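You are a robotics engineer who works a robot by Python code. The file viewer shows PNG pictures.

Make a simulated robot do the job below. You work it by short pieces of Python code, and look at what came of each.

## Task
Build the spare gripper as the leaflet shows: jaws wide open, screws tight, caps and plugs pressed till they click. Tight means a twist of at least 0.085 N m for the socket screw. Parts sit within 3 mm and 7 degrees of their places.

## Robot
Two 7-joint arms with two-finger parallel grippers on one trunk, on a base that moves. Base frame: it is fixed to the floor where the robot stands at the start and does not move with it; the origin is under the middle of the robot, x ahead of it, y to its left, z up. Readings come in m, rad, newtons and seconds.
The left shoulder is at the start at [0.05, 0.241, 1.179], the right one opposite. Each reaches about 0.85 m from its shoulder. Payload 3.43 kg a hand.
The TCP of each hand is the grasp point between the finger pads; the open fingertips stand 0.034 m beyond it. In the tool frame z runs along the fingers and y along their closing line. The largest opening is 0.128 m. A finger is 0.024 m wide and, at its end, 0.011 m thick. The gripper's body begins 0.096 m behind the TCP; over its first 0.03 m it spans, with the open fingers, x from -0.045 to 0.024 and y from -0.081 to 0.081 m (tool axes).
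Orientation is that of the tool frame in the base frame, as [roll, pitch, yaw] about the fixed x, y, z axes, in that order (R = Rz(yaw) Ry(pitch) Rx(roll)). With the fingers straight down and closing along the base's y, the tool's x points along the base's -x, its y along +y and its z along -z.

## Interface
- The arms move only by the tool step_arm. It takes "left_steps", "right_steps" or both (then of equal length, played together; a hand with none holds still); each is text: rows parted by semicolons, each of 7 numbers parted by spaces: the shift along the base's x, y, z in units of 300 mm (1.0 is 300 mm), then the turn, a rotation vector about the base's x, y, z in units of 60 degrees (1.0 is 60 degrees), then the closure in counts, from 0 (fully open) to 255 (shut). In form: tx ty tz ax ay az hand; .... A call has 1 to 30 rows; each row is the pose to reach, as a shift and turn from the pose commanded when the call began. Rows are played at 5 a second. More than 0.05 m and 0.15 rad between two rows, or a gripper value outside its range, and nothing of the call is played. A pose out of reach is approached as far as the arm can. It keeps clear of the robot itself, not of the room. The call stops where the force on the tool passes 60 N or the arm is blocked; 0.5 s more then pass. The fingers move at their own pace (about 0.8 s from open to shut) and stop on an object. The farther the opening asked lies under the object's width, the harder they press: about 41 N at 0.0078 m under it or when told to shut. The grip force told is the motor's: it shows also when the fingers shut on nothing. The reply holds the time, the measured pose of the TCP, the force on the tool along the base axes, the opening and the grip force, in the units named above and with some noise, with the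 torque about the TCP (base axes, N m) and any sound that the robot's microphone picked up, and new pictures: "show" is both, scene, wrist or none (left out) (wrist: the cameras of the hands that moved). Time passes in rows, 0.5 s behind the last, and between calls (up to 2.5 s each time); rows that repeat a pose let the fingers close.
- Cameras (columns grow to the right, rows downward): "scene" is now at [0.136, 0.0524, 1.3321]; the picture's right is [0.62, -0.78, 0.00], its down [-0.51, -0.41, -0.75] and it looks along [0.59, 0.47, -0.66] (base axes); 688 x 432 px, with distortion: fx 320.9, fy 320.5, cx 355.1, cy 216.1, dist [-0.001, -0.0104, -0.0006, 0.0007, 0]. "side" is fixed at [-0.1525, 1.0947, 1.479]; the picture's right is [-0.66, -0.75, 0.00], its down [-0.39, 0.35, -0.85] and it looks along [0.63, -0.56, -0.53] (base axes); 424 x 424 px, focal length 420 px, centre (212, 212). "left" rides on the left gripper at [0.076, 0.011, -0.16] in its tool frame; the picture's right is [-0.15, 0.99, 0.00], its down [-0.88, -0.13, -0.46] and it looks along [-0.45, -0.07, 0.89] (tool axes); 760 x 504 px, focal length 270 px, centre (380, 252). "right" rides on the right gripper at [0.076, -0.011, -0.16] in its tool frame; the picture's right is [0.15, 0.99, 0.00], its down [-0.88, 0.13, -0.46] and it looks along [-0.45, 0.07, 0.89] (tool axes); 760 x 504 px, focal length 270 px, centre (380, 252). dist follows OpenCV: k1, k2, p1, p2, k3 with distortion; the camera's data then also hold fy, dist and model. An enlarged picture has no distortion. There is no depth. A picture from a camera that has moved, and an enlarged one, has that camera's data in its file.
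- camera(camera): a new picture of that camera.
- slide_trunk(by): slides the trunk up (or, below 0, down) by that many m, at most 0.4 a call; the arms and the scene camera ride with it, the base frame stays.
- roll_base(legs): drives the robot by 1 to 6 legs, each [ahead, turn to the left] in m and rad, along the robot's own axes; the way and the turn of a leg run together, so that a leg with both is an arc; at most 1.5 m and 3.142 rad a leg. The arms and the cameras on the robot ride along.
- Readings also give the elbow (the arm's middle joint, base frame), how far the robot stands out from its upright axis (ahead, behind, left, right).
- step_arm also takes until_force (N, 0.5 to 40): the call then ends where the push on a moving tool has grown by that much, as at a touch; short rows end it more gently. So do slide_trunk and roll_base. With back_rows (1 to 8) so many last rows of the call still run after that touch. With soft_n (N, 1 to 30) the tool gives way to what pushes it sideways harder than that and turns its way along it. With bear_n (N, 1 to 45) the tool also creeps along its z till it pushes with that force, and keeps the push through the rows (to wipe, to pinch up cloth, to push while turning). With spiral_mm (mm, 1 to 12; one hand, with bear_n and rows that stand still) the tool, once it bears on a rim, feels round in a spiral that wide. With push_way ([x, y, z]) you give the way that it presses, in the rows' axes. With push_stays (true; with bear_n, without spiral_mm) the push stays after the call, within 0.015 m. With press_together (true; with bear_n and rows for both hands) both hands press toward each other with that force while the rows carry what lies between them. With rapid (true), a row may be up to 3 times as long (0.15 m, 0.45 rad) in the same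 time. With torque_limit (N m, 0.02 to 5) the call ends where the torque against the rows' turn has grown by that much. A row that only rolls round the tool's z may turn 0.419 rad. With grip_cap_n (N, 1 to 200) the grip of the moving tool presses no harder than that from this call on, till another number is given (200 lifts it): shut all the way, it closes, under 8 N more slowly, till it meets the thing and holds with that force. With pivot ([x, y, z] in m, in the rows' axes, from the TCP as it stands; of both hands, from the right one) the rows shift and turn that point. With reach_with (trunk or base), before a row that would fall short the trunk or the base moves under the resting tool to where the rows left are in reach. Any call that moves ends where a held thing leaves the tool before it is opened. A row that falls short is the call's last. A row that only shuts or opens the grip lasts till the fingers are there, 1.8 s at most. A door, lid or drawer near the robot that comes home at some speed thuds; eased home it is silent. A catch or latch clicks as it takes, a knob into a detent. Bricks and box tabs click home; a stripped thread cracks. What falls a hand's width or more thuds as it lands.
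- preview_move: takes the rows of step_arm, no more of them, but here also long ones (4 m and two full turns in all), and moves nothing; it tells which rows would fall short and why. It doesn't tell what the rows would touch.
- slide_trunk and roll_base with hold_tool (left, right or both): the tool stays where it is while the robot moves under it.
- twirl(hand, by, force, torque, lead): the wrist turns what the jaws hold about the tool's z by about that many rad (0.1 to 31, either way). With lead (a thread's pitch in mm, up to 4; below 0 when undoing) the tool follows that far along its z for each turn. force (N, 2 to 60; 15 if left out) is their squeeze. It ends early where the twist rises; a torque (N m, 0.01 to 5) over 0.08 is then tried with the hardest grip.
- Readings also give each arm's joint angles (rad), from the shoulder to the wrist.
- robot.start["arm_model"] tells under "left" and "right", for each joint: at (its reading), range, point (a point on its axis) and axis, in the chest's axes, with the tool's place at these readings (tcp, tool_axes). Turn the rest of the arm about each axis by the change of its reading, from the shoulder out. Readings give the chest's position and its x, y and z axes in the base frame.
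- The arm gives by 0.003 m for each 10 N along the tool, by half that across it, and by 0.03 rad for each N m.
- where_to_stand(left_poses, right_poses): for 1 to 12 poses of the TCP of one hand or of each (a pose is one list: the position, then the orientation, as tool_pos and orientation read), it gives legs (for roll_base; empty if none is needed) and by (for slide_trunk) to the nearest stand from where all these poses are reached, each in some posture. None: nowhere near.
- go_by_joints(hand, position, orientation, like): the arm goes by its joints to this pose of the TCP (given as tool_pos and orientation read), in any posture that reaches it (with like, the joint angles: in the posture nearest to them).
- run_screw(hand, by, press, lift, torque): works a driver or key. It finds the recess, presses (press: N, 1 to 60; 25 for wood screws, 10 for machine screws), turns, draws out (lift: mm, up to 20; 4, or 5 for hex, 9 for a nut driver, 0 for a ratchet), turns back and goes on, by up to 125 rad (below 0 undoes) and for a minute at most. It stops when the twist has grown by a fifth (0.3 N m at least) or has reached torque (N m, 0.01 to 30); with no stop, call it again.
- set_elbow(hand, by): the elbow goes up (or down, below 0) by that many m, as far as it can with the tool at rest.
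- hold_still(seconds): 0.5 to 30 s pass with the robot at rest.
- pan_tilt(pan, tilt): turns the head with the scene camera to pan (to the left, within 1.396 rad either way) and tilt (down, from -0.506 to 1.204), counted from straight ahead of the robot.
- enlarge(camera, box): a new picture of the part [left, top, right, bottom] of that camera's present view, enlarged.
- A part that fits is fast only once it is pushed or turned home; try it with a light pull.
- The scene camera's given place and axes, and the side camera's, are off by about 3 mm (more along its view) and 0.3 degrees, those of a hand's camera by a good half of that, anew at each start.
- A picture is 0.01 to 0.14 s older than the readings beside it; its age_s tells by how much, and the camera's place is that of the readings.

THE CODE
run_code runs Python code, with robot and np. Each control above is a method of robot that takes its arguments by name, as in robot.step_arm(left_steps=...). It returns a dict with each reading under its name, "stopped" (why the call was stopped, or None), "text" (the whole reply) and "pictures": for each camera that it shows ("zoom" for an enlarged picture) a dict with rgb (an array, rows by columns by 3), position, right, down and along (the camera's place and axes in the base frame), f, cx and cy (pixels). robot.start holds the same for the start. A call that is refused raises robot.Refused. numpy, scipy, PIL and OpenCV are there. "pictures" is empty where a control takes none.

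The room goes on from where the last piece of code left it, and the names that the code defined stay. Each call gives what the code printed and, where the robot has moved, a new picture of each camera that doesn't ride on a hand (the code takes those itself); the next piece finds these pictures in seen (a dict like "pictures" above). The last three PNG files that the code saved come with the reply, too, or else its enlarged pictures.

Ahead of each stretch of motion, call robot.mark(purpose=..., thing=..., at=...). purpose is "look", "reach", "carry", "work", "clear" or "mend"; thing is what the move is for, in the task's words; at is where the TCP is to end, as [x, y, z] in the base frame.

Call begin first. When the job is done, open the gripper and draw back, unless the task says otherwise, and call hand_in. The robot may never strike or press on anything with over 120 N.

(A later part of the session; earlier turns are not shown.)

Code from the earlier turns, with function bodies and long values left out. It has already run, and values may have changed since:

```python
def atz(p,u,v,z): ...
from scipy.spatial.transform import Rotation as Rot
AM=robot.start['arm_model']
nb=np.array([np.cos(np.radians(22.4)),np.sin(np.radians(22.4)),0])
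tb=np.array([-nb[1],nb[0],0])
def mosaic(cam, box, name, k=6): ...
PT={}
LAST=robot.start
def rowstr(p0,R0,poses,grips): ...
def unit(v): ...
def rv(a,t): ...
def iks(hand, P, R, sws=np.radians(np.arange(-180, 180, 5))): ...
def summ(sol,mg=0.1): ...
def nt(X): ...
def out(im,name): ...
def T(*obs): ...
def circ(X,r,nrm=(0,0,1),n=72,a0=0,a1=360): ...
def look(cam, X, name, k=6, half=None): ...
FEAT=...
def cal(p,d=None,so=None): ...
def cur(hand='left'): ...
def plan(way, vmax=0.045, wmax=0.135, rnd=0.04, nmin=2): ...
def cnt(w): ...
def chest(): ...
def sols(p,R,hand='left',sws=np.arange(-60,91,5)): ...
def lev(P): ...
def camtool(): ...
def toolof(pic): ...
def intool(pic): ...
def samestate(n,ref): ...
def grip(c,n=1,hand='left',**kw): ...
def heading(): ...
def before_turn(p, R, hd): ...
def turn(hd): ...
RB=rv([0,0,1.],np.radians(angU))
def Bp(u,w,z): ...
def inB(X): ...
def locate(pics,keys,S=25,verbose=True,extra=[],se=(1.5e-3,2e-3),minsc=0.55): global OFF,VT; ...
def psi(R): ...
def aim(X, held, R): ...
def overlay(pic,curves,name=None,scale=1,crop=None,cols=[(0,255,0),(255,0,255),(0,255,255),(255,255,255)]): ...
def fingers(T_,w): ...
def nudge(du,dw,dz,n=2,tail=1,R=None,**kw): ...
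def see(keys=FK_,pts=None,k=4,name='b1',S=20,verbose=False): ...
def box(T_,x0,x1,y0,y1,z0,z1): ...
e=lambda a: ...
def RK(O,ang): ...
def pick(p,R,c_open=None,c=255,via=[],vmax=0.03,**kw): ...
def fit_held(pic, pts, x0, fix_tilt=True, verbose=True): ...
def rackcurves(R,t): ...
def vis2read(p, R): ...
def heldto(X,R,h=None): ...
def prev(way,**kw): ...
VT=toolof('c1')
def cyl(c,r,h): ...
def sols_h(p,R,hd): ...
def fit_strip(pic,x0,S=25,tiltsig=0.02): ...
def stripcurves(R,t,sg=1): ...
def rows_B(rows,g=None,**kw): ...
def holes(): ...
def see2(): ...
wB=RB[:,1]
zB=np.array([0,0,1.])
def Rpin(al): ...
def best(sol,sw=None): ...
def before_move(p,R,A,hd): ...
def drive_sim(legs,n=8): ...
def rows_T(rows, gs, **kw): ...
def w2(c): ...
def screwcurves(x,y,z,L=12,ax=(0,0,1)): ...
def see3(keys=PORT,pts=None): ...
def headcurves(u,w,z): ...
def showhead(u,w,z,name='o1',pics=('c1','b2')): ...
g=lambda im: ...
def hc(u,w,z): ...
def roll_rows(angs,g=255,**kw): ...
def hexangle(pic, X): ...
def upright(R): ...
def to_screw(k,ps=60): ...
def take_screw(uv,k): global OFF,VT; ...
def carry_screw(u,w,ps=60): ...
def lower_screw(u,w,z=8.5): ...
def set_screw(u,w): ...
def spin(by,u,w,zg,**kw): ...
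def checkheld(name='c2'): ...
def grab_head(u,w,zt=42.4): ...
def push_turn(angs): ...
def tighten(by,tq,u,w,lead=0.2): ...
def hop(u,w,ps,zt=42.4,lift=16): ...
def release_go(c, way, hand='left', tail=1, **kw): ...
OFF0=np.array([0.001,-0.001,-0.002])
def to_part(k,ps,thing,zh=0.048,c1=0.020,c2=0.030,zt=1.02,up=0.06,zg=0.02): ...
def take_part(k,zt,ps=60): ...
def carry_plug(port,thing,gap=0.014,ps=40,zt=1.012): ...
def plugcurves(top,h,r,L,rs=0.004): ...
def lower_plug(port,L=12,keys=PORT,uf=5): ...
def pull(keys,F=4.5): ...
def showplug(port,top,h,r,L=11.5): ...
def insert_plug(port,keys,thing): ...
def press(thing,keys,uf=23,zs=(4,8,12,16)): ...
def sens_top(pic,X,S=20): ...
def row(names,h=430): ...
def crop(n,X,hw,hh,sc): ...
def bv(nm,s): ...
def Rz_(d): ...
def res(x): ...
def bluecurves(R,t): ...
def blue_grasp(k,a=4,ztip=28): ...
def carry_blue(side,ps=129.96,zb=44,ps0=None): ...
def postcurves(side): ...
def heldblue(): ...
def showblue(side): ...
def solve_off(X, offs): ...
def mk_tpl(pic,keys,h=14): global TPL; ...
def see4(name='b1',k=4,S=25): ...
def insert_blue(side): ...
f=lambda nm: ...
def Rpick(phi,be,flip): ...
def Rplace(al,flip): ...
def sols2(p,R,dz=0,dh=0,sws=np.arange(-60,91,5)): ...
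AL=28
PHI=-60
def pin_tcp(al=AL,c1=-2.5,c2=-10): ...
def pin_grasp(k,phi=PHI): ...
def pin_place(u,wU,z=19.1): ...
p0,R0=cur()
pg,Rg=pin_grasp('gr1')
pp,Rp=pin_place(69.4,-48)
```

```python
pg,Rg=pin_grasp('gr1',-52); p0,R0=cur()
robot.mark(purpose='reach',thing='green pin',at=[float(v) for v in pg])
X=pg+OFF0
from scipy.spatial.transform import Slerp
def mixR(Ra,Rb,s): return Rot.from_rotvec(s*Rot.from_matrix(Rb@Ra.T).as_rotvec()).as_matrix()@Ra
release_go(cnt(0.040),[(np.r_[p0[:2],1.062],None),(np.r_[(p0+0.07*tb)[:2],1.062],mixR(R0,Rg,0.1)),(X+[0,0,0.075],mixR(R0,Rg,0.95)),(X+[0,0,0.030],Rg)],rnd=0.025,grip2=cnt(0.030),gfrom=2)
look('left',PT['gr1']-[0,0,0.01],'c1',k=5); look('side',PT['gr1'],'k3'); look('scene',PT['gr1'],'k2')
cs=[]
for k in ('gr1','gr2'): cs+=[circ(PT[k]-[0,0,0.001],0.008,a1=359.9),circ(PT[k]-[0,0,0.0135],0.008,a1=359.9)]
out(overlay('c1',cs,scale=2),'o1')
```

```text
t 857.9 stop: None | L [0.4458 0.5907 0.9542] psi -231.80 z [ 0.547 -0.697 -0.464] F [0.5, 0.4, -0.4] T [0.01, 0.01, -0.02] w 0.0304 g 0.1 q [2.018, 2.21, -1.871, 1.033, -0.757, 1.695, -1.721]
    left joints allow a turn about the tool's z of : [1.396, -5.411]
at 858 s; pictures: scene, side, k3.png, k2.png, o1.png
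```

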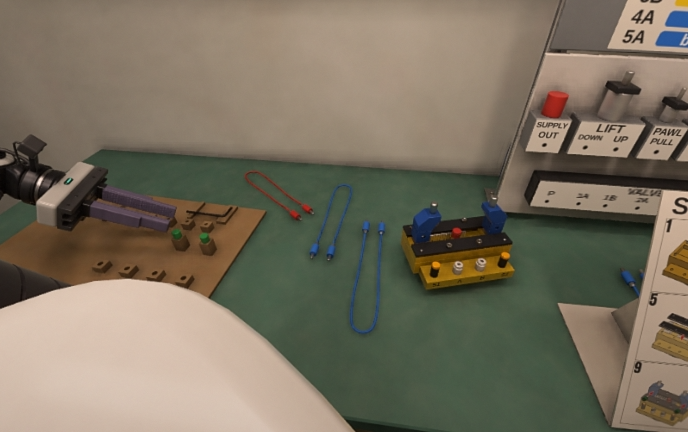

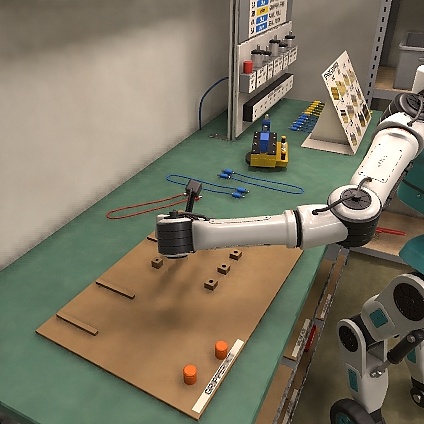

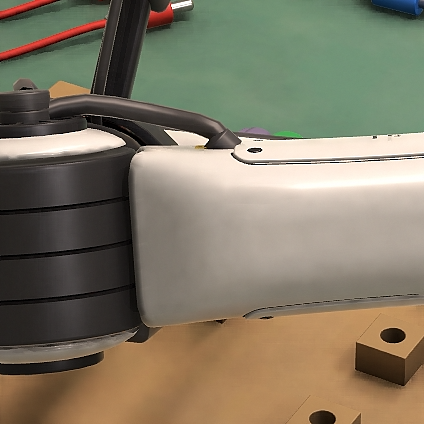

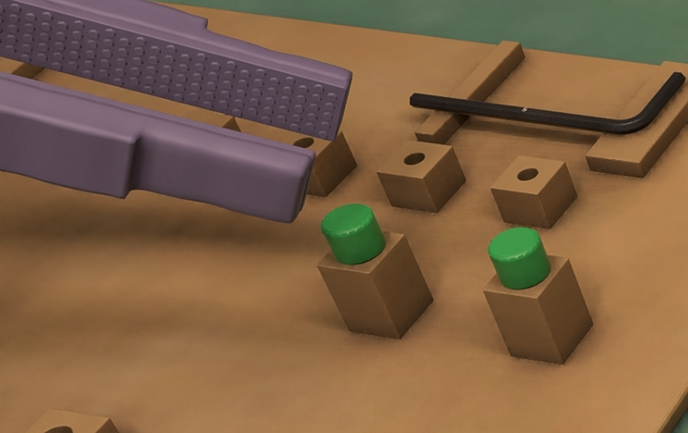

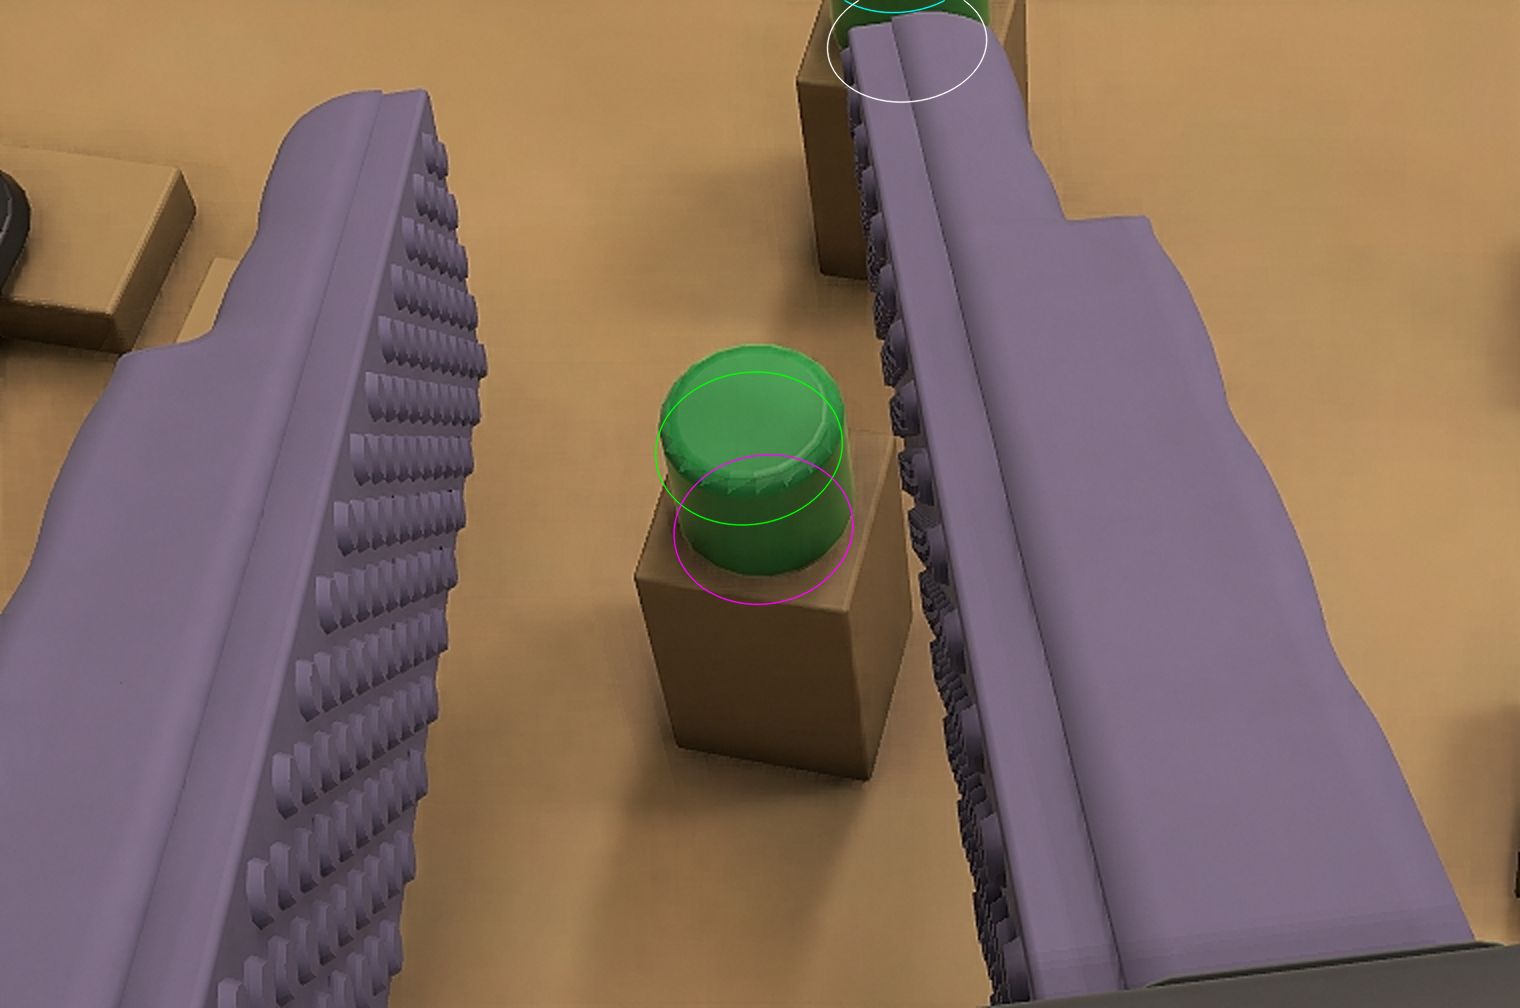

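```python
print('elbow',nt(np.array(LAST['left_elbow'])))
for k,n in (('h1','scr1'),('h4','scr4')): PT[k]=PT[n]-[0,0,0.006]
for k in ('h1','h2','h3','h4'): FEAT[k]=(0.00348,1)
PT['hs1']=PT['sens1']-[0,0,0.0262]; FEAT['hs1']=(0.005,1)
KH=['h1','h2','h3','h4','hf1','hf2','hs1','hs2']
mosaic('left',[200,110,560,330],'c3',k=4)
locate('c3',KH,S=25); samestate('c1','c3')
locate('k2',KH,S=10)
out(overlay('c3',cs+[circ(PT[k],FEAT[k][0],a1=359.9) for k in KH],scale=1),'o1')
```

```text
elbow [0.321 0.428 1.093]
locate left ['hf1', 'hf2'] rms 0.10 max 0.14 E [-0.5  2.6 -0.5 -0.9 -0.7 -0.4]
  tool [0.4457 0.5931 0.9567] inB [-551.16  122.87   31.72] psi 127.99 z [ 0.5457 -0.6985 -0.4629] OFF [ 0.1 -2.4 -2.5]
locate scene ['h2', 'h3', 'h4'] rms 0.16 max 0.25 E [ 0.   0.  -0.4 -0.1 -0.7 -0.6]
at 858 s; pictures: c3.png, o1.png
```

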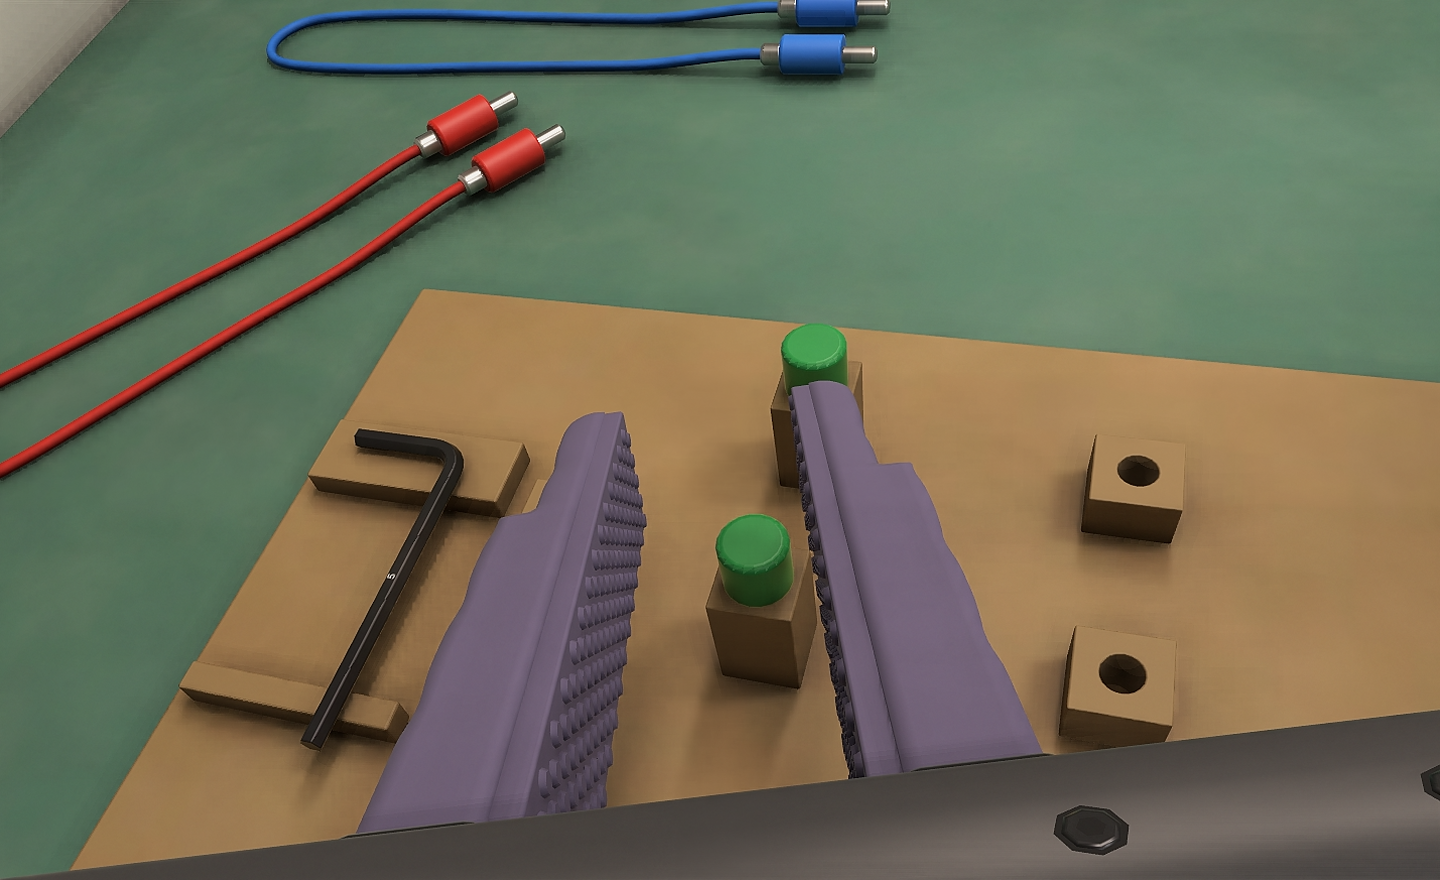

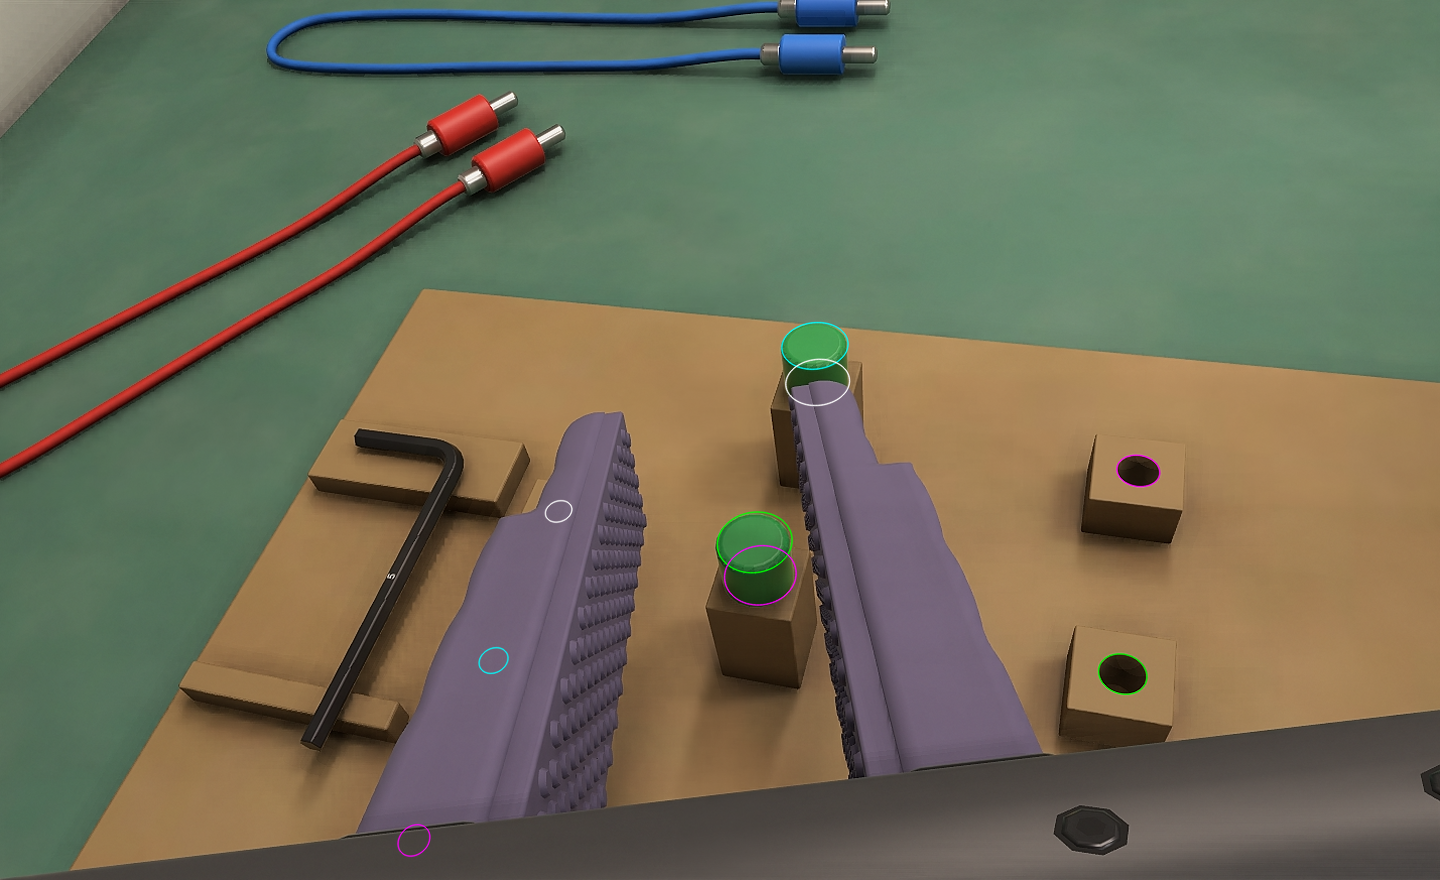

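```python
def padcurves(zt=0.036):
    hw=LAST['left_width']/2
    return [VT[0]+np.array([[x_,s*hw,z_] for x_,z_ in ((0.012,0),(0.012,zt),(-0.012,zt),(-0.012,0))])@VT[1].T for s in (1,-1)]
out(np.hstack([overlay('k2',padcurves()+cs,scale=4,crop=(VT[0]+0.03*VT[1][:,2],110,100)),overlay('c1',padcurves(),scale=2,crop=(VT[0]+0.03*VT[1][:,2],200,200))]),'o1')
```

```text
at 858 s; pictures: o1.png
```

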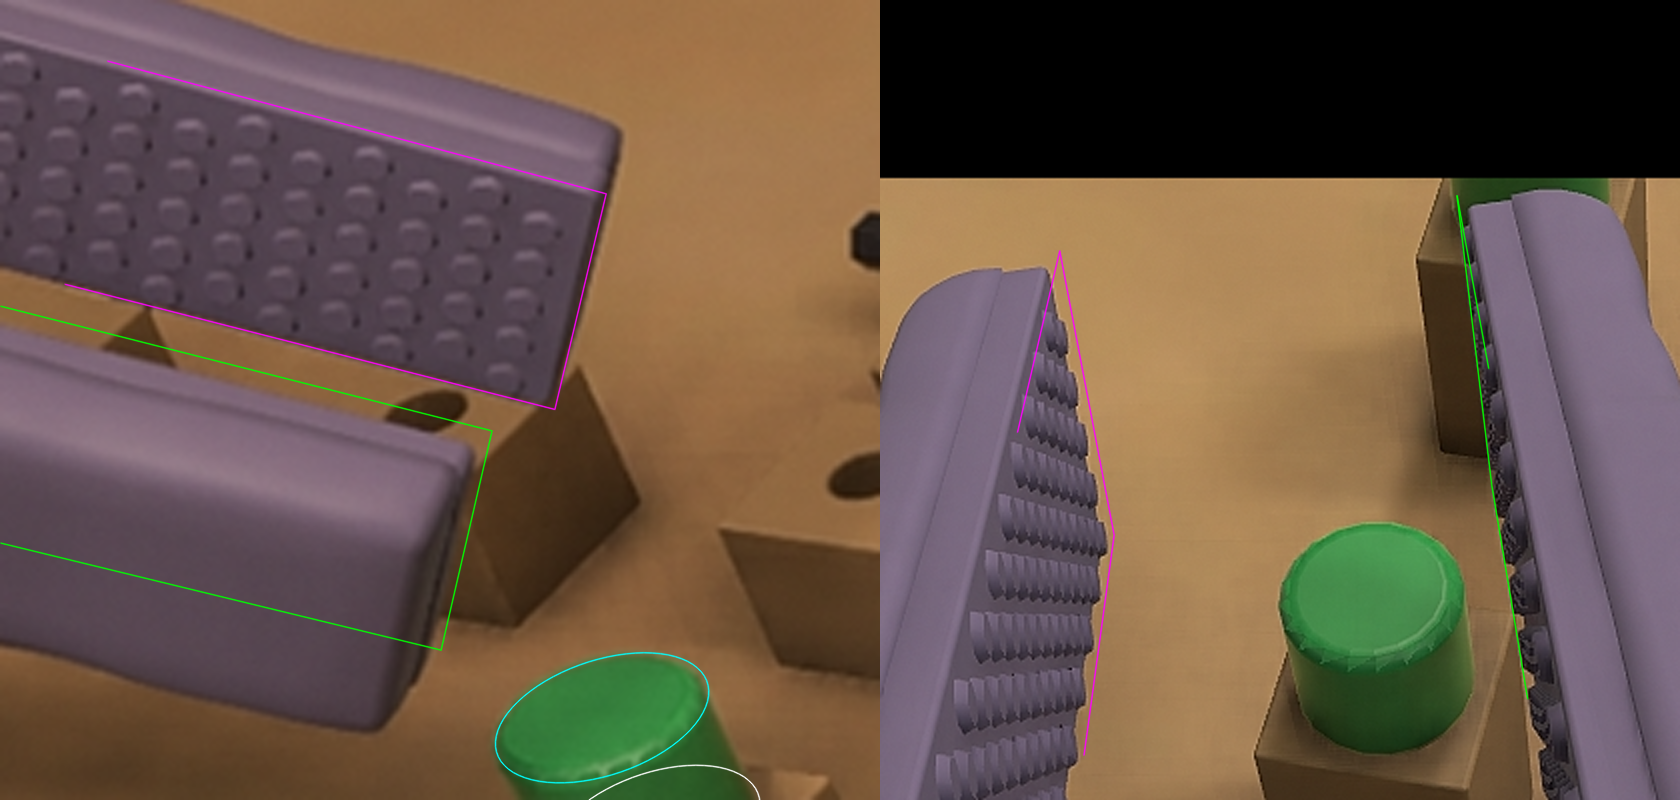

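```python
p,R=vis2read(pg+0.0005*Rg[:,2],Rg); print(p, cur()[0])
pick(p,R,vmax=0.014)
mosaic('left',[280,130,560,300],'c3',k=4); look('scene',PT['gr1'],'k2')
locate('c3',KH,S=25); locate('k2',KH,S=10)
U=PT['gr1']-[0,0,0.014]
print('U in tool',VT[1].T@(U-VT[0])*1000,'nominal',Rg.T@(U-pg)*1000,'axis',VT[1].T@[0,0,-1],Rg.T@[0,0,-1])
out(np.hstack([overlay('k2',padcurves(0.035)+cs,scale=4,crop=(PT['gr1'],90,80)),overlay('c3',cs,scale=4,crop=(PT['gr1'],90,80))]),'o1')
```

```text
[0.444  0.5856 0.9267] [0.4458 0.5907 0.9542]
t 859.7 stop: None | L [0.4445 0.5852 0.9293] psi -231.65 z [ 0.547 -0.691 -0.472] F [0.3, 0.3, -0.4] T [-0.04, 0.01, 0.03] w 0.014 g 41.1 q [2.049, 2.234, -1.943, 1.047, -0.77, 1.656, -1.765]
    left_mean force : [0.35, 0.03, 0.21]
    right_mean force : [-0.13, -0.3, 0.04]
    left joints allow a turn about the tool's z of : [1.396, -5.411]
locate left ['h3', 'h4', 'hf1', 'hf2'] rms 0.15 max 0.29 E [0.1 2.4 1.  0.3 0.8 0.9]
  tool [0.4429 0.5872 0.9296] inB [-548.42  116.95    4.61] psi 128.10 z [ 0.5453 -0.6935 -0.4709] OFF [ 1.6 -2.  -0.3]
locate scene ['h3', 'h4'] rms 0.05 max 0.06 E [-0.4  0.1 -0.1 -0.1 -0.3  0.1]
U in tool [-13.8479  -1.1271  38.0072] nominal [-13.6124  -0.      38.2927] axis [-0.8822  0.0024  0.4709] [-0.8829  0.      0.4695]
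at 860 s; pictures: scene, side, c3.png, k2.png, o1.png
```

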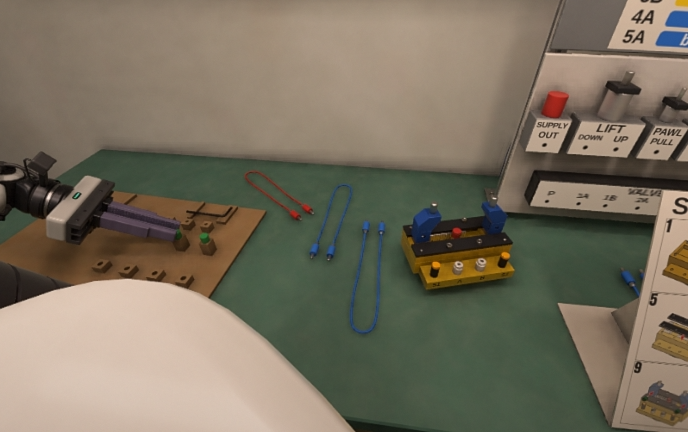

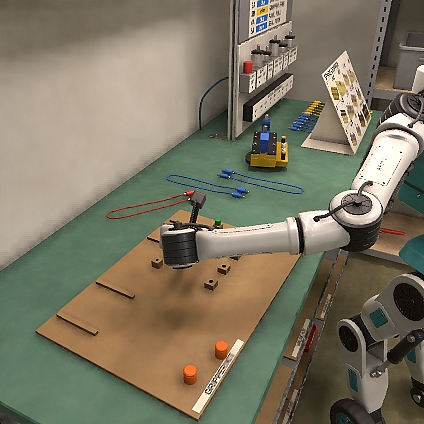

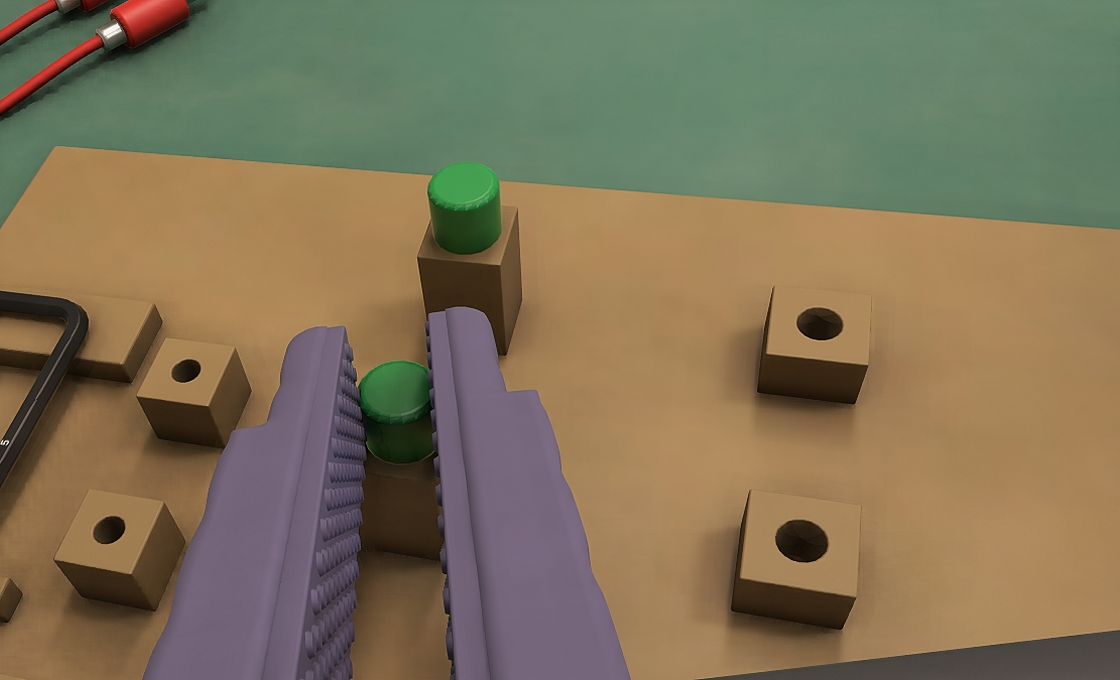

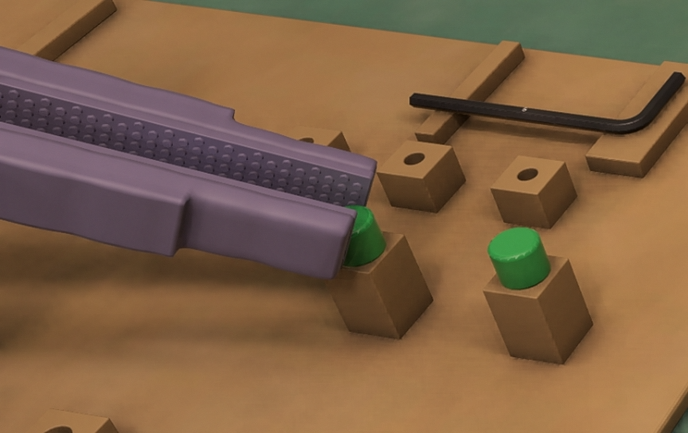

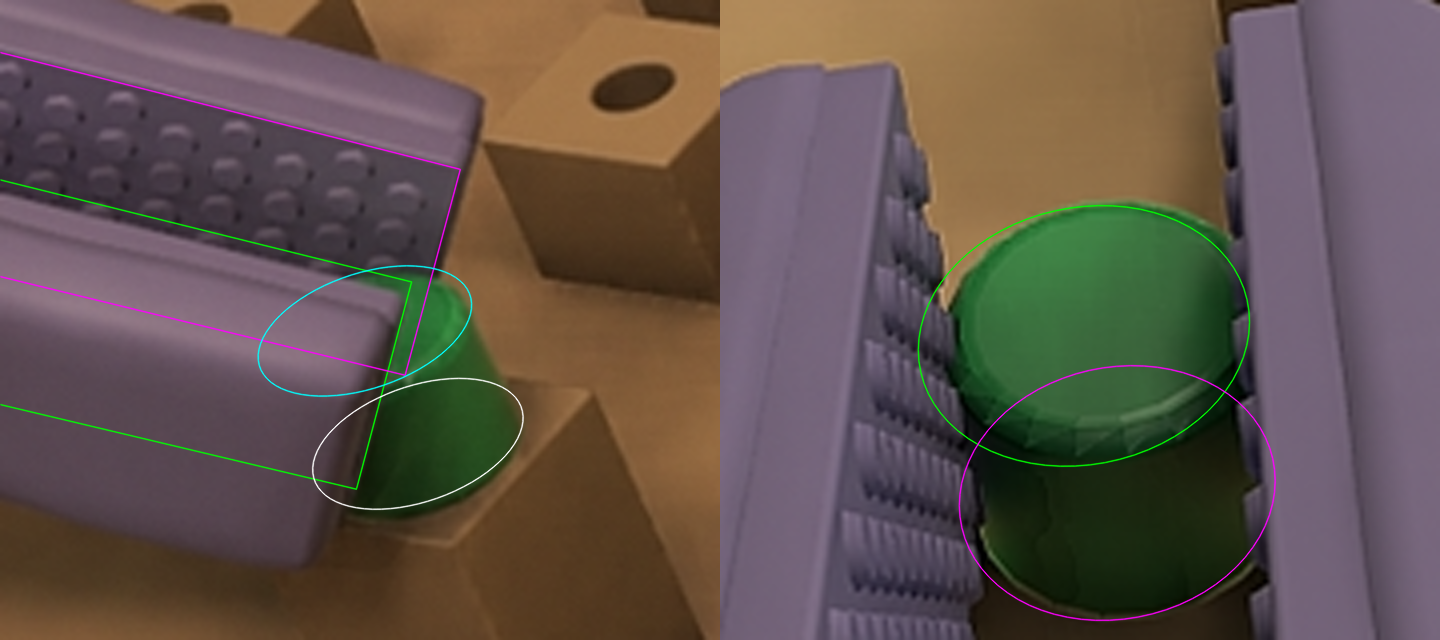

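```python
PIN=dict(U=VT[1].T@(U-VT[0]),ax=VT[1].T@np.array([0,0,-1.])); PIN['U'][1]=-0.0004
Xl=0.54*nb-0.37*tb+[0,0,1.0]
look('side',Xl,'v2',k=2.5); look('scene',Xl,'v1',k=2)
def W_(n,t,z): return n*nb+t*tb+[0,0,z]
cs_=[np.array([W_(0.41,-0.356,0.864),W_(0.563,-0.356,1.127),W_(0.60,-0.356,0.864),W_(0.41,-0.356,0.864)])]
out(np.hstack([overlay('v2',cs_,scale=2),overlay('v1',cs_,scale=2)[:848]]),'o1')
```

```text
at 860 s; pictures: v2.png, v1.png
```

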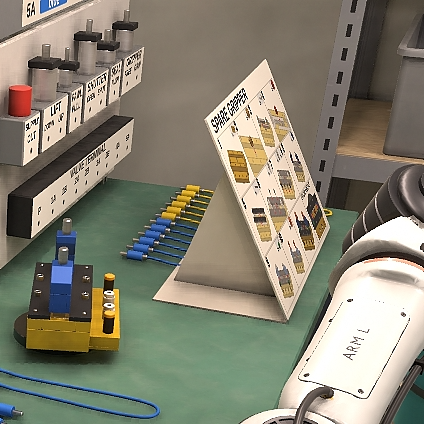

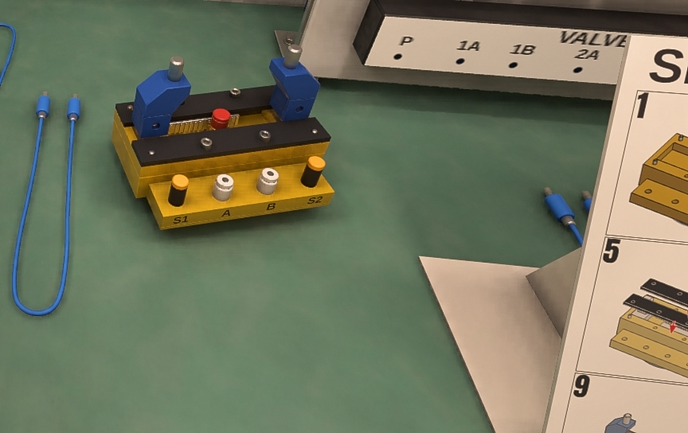

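```python
def TT(*o):
    X=T(*o); return X[0] if isinstance(X,tuple) else X
LT=TT(('v2',205,120),('v1',629,35)); print('top left',nt(LT))
LB=atz(cal('v2'),285,322,0.866); print('bottom left',nt(LB), 'base rear',nt(TT(('v2',153,297),('v1',419,256))),'wedge rear',nt(TT(('v2',175,279),('v1',526,276))))
p=cal('v2'); LT2=atz(p,266,59,LT[2]); print('top right',nt(LT2))
LE=unit(LT2-LT)
g1,g2=np.meshgrid(np.linspace(0,1,60),np.linspace(0,0.2,41)); LEAF=(LB+g1.reshape(-1,1)*(LT-LB)+g2.reshape(-1,1)*LE)
def box_d(P,c,h): return np.linalg.norm(np.maximum(abs(P-c)-h,0),axis=1).min()
def cyl_d(P,z0,z1,r): return np.hypot(np.maximum(np.hypot(P[:,0],P[:,1])-r,0),np.maximum(np.maximum(z0-P[:,2],P[:,2]-z1),0)).min()
def clear(p,R,Q=None):
    P=((LEAF if Q is None else Q)-p)@R
    return dict(body=box_d(P,np.array([0,0,-0.123]),np.array([0.025,0.067,0.028])),flange=cyl_d(P,-0.19,-0.15,0.042),wrist=np.linalg.norm(P-[0,0,-0.236],axis=1).min()-0.065,cam=np.linalg.norm(P-[0.083,0.013,-0.173],axis=1).min()-0.024)
for wU,z in ((-55,40),(-55,22),(-45,19),(-13,19)):
    print(wU,z,{k:round(v*1000) for k,v in clear(*pin_place(69.4,wU,z)).items()})
```

```text
top left [ 0.565 -0.36   1.125]
bottom left [ 0.416 -0.354  0.866] base rear [ 0.605 -0.358  0.866] wedge rear [ 0.594 -0.44   0.867]
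top right [ 0.567 -0.789  1.125]
-55 40 {'body': 0, 'flange': 20, 'wrist': 36, 'cam': 59}
-55 22 {'body': 7, 'flange': 19, 'wrist': 23, 'cam': 52}
-45 19 {'body': 17, 'flange': 20, 'wrist': 19, 'cam': 47}
-13 19 {'body': 45, 'flange': 31, 'wrist': 19, 'cam': 41}
at 860 s; pictures: none, as the robot has not moved
```

```python
def pin_pose(u,wU,z,lean=0):
    R0=Rplace(AL,1); a=R0@PIN['ax']; v=np.cross(a,wB); R=Rot.from_rotvec(v).as_matrix()@R0
    R=rv(wB,np.radians(-lean))@R
    return Bp(u,wU,z)-R@PIN['U'],R
print('hand leans to u:',-(RB.T@pin_pose(69,-48,24,6)[1][:,2]).round(3))
def boxpts(u0,u1,w0,w1,z0,z1,n=5):
    return np.array([Bp(a,b,c) for a in np.linspace(u0,u1,n) for b in np.linspace(w0,w1,n) for c in np.linspace(z0,z1,12)])
BLUES=np.vstack([boxpts(-82,-44,-13,13,6,82),boxpts(44,82,-13,13,6,82)])
def pathcheck(way,L=30):
    p0,R0=cur(); rows,wi=plan([(p0,R0)]+way,0.045,0.135,0.02); print(len(rows),'rows')
    for p,R in rows:
        c=clear(p,R); tip=p+R@(PIN['U']+PIN['ax']*L/1000); fc=[p+R@np.array([x_,y_,0.036]) for x_ in (-0.012,0.012) for y_ in (-0.02,0.02)]
        print(inB(p).round(0),'tip',inB(tip).round(0),'leaf',round(min(c.values())*1000),'blue',round(1000*min(np.linalg.norm(BLUES-q,axis=1).min() for q in fc+[tip])),'low',round(min(inB(q)[2] for q in fc)),summ(sols(p,R,sws=np.arange(-20,61,10)))[:40])
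    return rows
p0,R0=cur(); pe,Re=pin_pose(69.2,-48,24,6); pm,Rm=pin_pose(5,-58,45,6); pa,Ra=pin_pose(-110,-90,60,3)
WAY=[(p0+[0,0,0.045],R0),(p0+[0,0,0.075],R0),(pa,Ra),(pm,Rm),(pe,Re)]
rows=pathcheck(WAY)
```

```text
hand leans to u: [-0.093 -0.471  0.877]
23 rows
[-546.  117.   20.] tip [-519.  116.  -40.] leaf 781 blue 435 low -8  s0w1:[-20,-20] s0w0:[-20,-20] s1w1:[-20
[-546.  117.   60.] tip [-519.  116.    0.] leaf 781 blue 435 low 33  s1w1:[-20,-20],[-10,-10],[0,0],[10,10],
[-530.  108.   80.] tip [-505.  109.   18.] leaf 763 blue 419 low 50  s1w1:[-20,-20],[-10,-10],[0,0],[10,10],
[-502.   93.   80.] tip [-482.   97.   17.] leaf 732 blue 391 low 47  s1w1:[-20,-20],[-10,-10],[0,0],[10,10],
[-474.   78.   81.] tip [-458.   86.   17.] leaf 700 blue 361 low 45  s1w1:[-20,-20],[-10,-10],[0,0],[10,10],
[-446.   62.   81.] tip [-434.   75.   17.] leaf 660 blue 330 low 43  s1w1:[-20,-20],[-10,-10],[0,0],[10,10],
[-418.   47.   82.] tip [-410.   64.   18.] leaf 617 blue 300 low 42  s1w1:[-20,-20],[-10,-10],[0,0],[10,10],
[-390.   32.   82.] tip [-385.   53.   20.] leaf 574 blue 271 low 41  s1w1:[-20,-20],[-10,-10],[0,0],[10,10],
[-362.   17.   83.] tip [-360.   43.   22.] leaf 533 blue 243 low 40  s1w1:[-20,-20],[-10,-10],[0,0],[10,10],
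[-334.    1.   83.] tip [-334.   32.   25.] leaf 491 blue 215 low 40  s1w1:[-20,-20],[-10,-10],[0,0],[10,10],
[-306.  -14.   84.] tip [-308.   21.   28.] leaf 446 blue 189 low 41  s0w1:[-20,-20] s0w0:[-20,-20] s1w1:[-20
[-278.  -29.   84.] tip [-281.   11.   32.] leaf 402 blue 163 low 42  s0w1:[-20,-20] s0w0:[-20,-20] s1w1:[-20
[-251.  -44.   85.] tip [-254.   -0.   36.] leaf 359 blue 139 low 44 
[-223.  -60.   85.] tip [-226.  -12.   40.] leaf 317 blue 118 low 44 
[-195.  -75.   85.] tip [-198.  -23.   45.] leaf 277 blue 98 low 44 
[-167.  -90.   86.] tip [-169.  -35.   50.] leaf 238 blue 81 low 45  s0w1:[0,0],[10,10],[20,20],[30,30] s0w0
[-139. -105.   86.] tip [-139.  -48.   55.] leaf 202 blue 67 low 47  s0w1:[0,0],[10,10],[20,20],[30,30],[40,
[-109. -118.   86.] tip [-107.  -58.   59.] leaf 168 blue 51 low 48  s0w1:[10,10],[20,20],[30,30],[40,40],[5
[ -68. -108.   81.] tip [-66. -48.  54.] leaf 130 blue 35 low 42  s0w1:[10,10],[20,20],[30,30],[40,40],[5
[-26. -96.  76.] tip [-23. -36.  49.] leaf 93 blue 31 low 36  s0w1:[0,0],[10,10],[20,20],[30,30],[40,
[ 15. -86.  67.] tip [ 19. -26.  40.] leaf 56 blue 28 low 28  s0w1:[0,0],[10,10],[20,20],[30,30],[40,
[ 53. -80.  55.] tip [ 56. -20.  28.] leaf 21 blue 8 low 16  s0w1:[-10,-10],[0,0],[10,10],[20,20],[3
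[ 66. -78.  51.] tip [ 69. -18.  24.] leaf 12 blue 7 low 12  s0w1:[-10,-10],[0,0],[10,10],[20,20],[3
at 860 s; pictures: none, as the robot has not moved
```

```python
for ln in (0,6):
  for u,wU,z in ((69.2,-48,24),(69.2,-44,19.1),(69.2,-41,19.1),(57,-48,24)):
    print(ln,u,wU,z,{k:round(v*1000) for k,v in clear(*pin_pose(u,wU,z,ln)).items()})
pe,Re=pin_pose(56,-48,24,6); pm,Rm=pin_pose(-5,-58,45,6); pa,Ra=pin_pose(-110,-75,60,3)
WAY=[(p0+[0,0,0.045],R0),(p0+[0,0,0.075],R0),(Bp(-270,10,95),mixR(R0,Ra,0.6)),(pa,Ra),(pm,Rm),(pe,Re)]
rows=pathcheck(WAY)
print(robot.preview_move(left_steps=rowstr(p0,R0,rows,[255]*len(rows)))['text'])
```

```text
0 69.2 -48 24 {'body': 12, 'flange': 21, 'wrist': 23, 'cam': 50}
0 69.2 -44 19.1 {'body': 18, 'flange': 21, 'wrist': 19, 'cam': 47}
0 69.2 -41 19.1 {'body': 20, 'flange': 22, 'wrist': 18, 'cam': 46}
0 57 -48 24 {'body': 12, 'flange': 33, 'wrist': 32, 'cam': 61}
6 69.2 -48 24 {'body': 12, 'flange': 39, 'wrist': 41, 'cam': 62}
6 69.2 -44 19.1 {'body': 16, 'flange': 39, 'wrist': 38, 'cam': 60}
6 69.2 -41 19.1 {'body': 19, 'flange': 40, 'wrist': 37, 'cam': 59}
6 57 -48 24 {'body': 21, 'flange': 50, 'wrist': 51, 'cam': 73}
23 rows
[-546.  117.   20.] tip [-519.  116.  -41.] leaf 781 blue 435 low -8  s0w1:[-20,-20] s0w0:[-20,-20] s1w1:[-20
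[-546.  117.   59.] tip [-519.  116.   -1.] leaf 781 blue 435 low 32  s1w1:[-20,-20],[-10,-10],[0,0],[10,10],
[-530.  111.   80.] tip [-506.  112.   19.] leaf 764 blue 419 low 51  s1w1:[-20,-20],[-10,-10],[0,0],[10,10],
[-501.   99.   82.] tip [-481.  104.   19.] leaf 733 blue 391 low 49  s1w1:[-20,-20],[-10,-10],[0,0],[10,10],
[-472.   88.   84.] tip [-456.   96.   20.] leaf 701 blue 361 low 48  s1w1:[-20,-20],[-10,-10],[0,0],[10,10],
[-443.   77.   85.] tip [-431.   89.   22.] leaf 663 blue 330 low 47  s1w1:[-20,-20],[-10,-10],[0,0],[10,10],
[-414.   66.   87.] tip [-405.   82.   24.] leaf 620 blue 299 low 47  s1w1:[-20,-20],[-10,-10],[0,0],[10,10],
[-385.   54.   88.] tip [-379.   75.   26.] leaf 577 blue 268 low 47  s1w1:[-20,-20],[-10,-10],[0,0],[10,10],
[-355.   43.   90.] tip [-353.   68.   29.] leaf 535 blue 238 low 48  s1w1:[-20,-20],[-10,-10],[0,0],[10,10],
[-326.   32.   92.] tip [-326.   62.   33.] leaf 494 blue 209 low 49  s1w1:[-20,-20],[-10,-10],[0,0],[10,10],
[-297.   21.   93.] tip [-299.   55.   37.] leaf 453 blue 180 low 51  s0w1:[-20,-20] s0w0:[-20,-20] s1w1:[-20
[-269.    8.   95.] tip [-271.   47.   42.] leaf 411 blue 152 low 53  s0w1:[-20,-20] s0w0:[-20,-20] s1w1:[-20
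[-243.   -9.   94.] tip [-247.   34.   44.] leaf 368 blue 129 low 53  s0w1:[-20,-20] s0w0:[-20,-20] s1w1:[-10
[-218.  -28.   92.] tip [-222.   20.   47.] leaf 326 blue 106 low 51  s0w1:[-20,-20],[-10,-10] s0w0:[-20,-20]
[-193.  -46.   91.] tip [-197.    5.   49.] leaf 286 blue 88 low 50  s0w1:[-10,-10],[0,0],[10,10] s0w0:[-10,
[-168.  -64.   90.] tip [-171.  -10.   53.] leaf 249 blue 70 low 49  s0w1:[-10,-10],[0,0],[10,10],[20,20] s0
[-143.  -82.   89.] tip [-144.  -25.   56.] leaf 213 blue 58 low 48  s0w1:[0,0],[10,10],[20,20],[30,30] s0w0
[-118. -100.   87.] tip [-117.  -40.   59.] leaf 180 blue 44 low 48  s0w1:[10,10],[20,20],[30,30],[40,40],[5
[ -81. -100.   82.] tip [-78. -40.  55.] leaf 143 blue 27 low 44  s0w1:[10,10],[20,20],[30,30],[40,40],[5
[-38. -93.  76.] tip [-35. -33.  49.] leaf 105 blue 22 low 37  s0w1:[0,0],[10,10],[20,20],[30,30],[40,
[  3. -86.  68.] tip [  7. -26.  41.] leaf 68 blue 40 low 28  s0w1:[0,0],[10,10],[20,20],[30,30],[40,
[ 40. -80.  55.] tip [ 43. -20.  28.] leaf 34 blue 7 low 16  s0w1:[-10,-10],[0,0],[10,10],[20,20],[3
[ 53. -78.  51.] tip [ 56. -18.  24.] leaf 22 blue 6 low 12  s0w1:[-10,-10],[0,0],[10,10],[20,20],[3
every row is in reach
at 860 s; pictures: scene, side
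```

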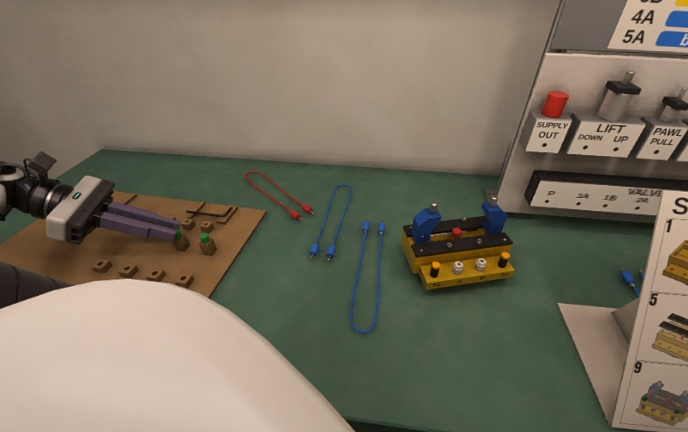

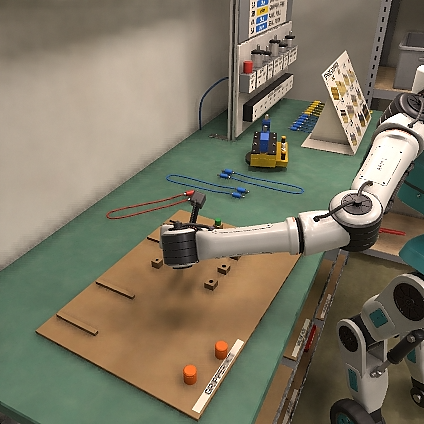

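```python
robot.mark(purpose='carry',thing='green pin',at=[float(v) for v in pin_pose(69.2,-12.8,19.1,6)[0]])
rows_B([(0,0,z) for z in (6,16,28,42)])
mosaic('left',[280,130,560,330],'c3',k=4); look('scene',PT['gr1']+[0,0,0.01],'k2')
locate('c3',KH,S=25); locate('k2',KH,S=10)
def pincurves(L=26,rs=0.003):
    Uw=VT[0]+VT[1]@PIN['U']; a=VT[1]@PIN['ax']
    return [circ(Uw-a*0.013,0.008,a,a1=359.9),circ(Uw-a*0.0005,0.008,a,a1=359.9),circ(Uw+a*L/1000,rs,a,a1=359.9),np.array([Uw,Uw+a*L/1000])]
X=VT[0]+VT[1]@(PIN['U']+0.008*PIN['ax'])
out(np.hstack([overlay('k2',pincurves(),scale=4,crop=(X,90,100)),overlay('c3',pincurves(),scale=4,crop=(X,70,100))]),'o1')
```

```text
t 861.0 stop: None | L [0.4435 0.584  0.9717] psi -231.81 z [ 0.544 -0.693 -0.473] F [-0.7, -0.1, 0.4] T [-0.03, -0.01, -0.01] w 0.014 g 40.6 q [1.981, 2.241, -1.808, 1.112, -0.766, 1.686, -1.667]
    left joints allow a turn about the tool's z of : [1.396, -5.411]
locate left ['hf1', 'hf2'] rms 0.07 max 0.10 E [-0.7  3.5 -0.3 -1.1 -0.6 -0.1]
  tool [0.4427 0.5868 0.9726] inB [-548.33  116.49   47.57] psi 128.05 z [ 0.5437 -0.694  -0.472 ] OFF [ 0.8 -2.8 -0.9]
locate scene ['h3', 'h4'] rms 0.07 max 0.09 E [-0.3 -0.1 -0.   0.  -0.3 -0.2]
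at 861 s; pictures: scene, side, c3.png, k2.png, o1.png
```

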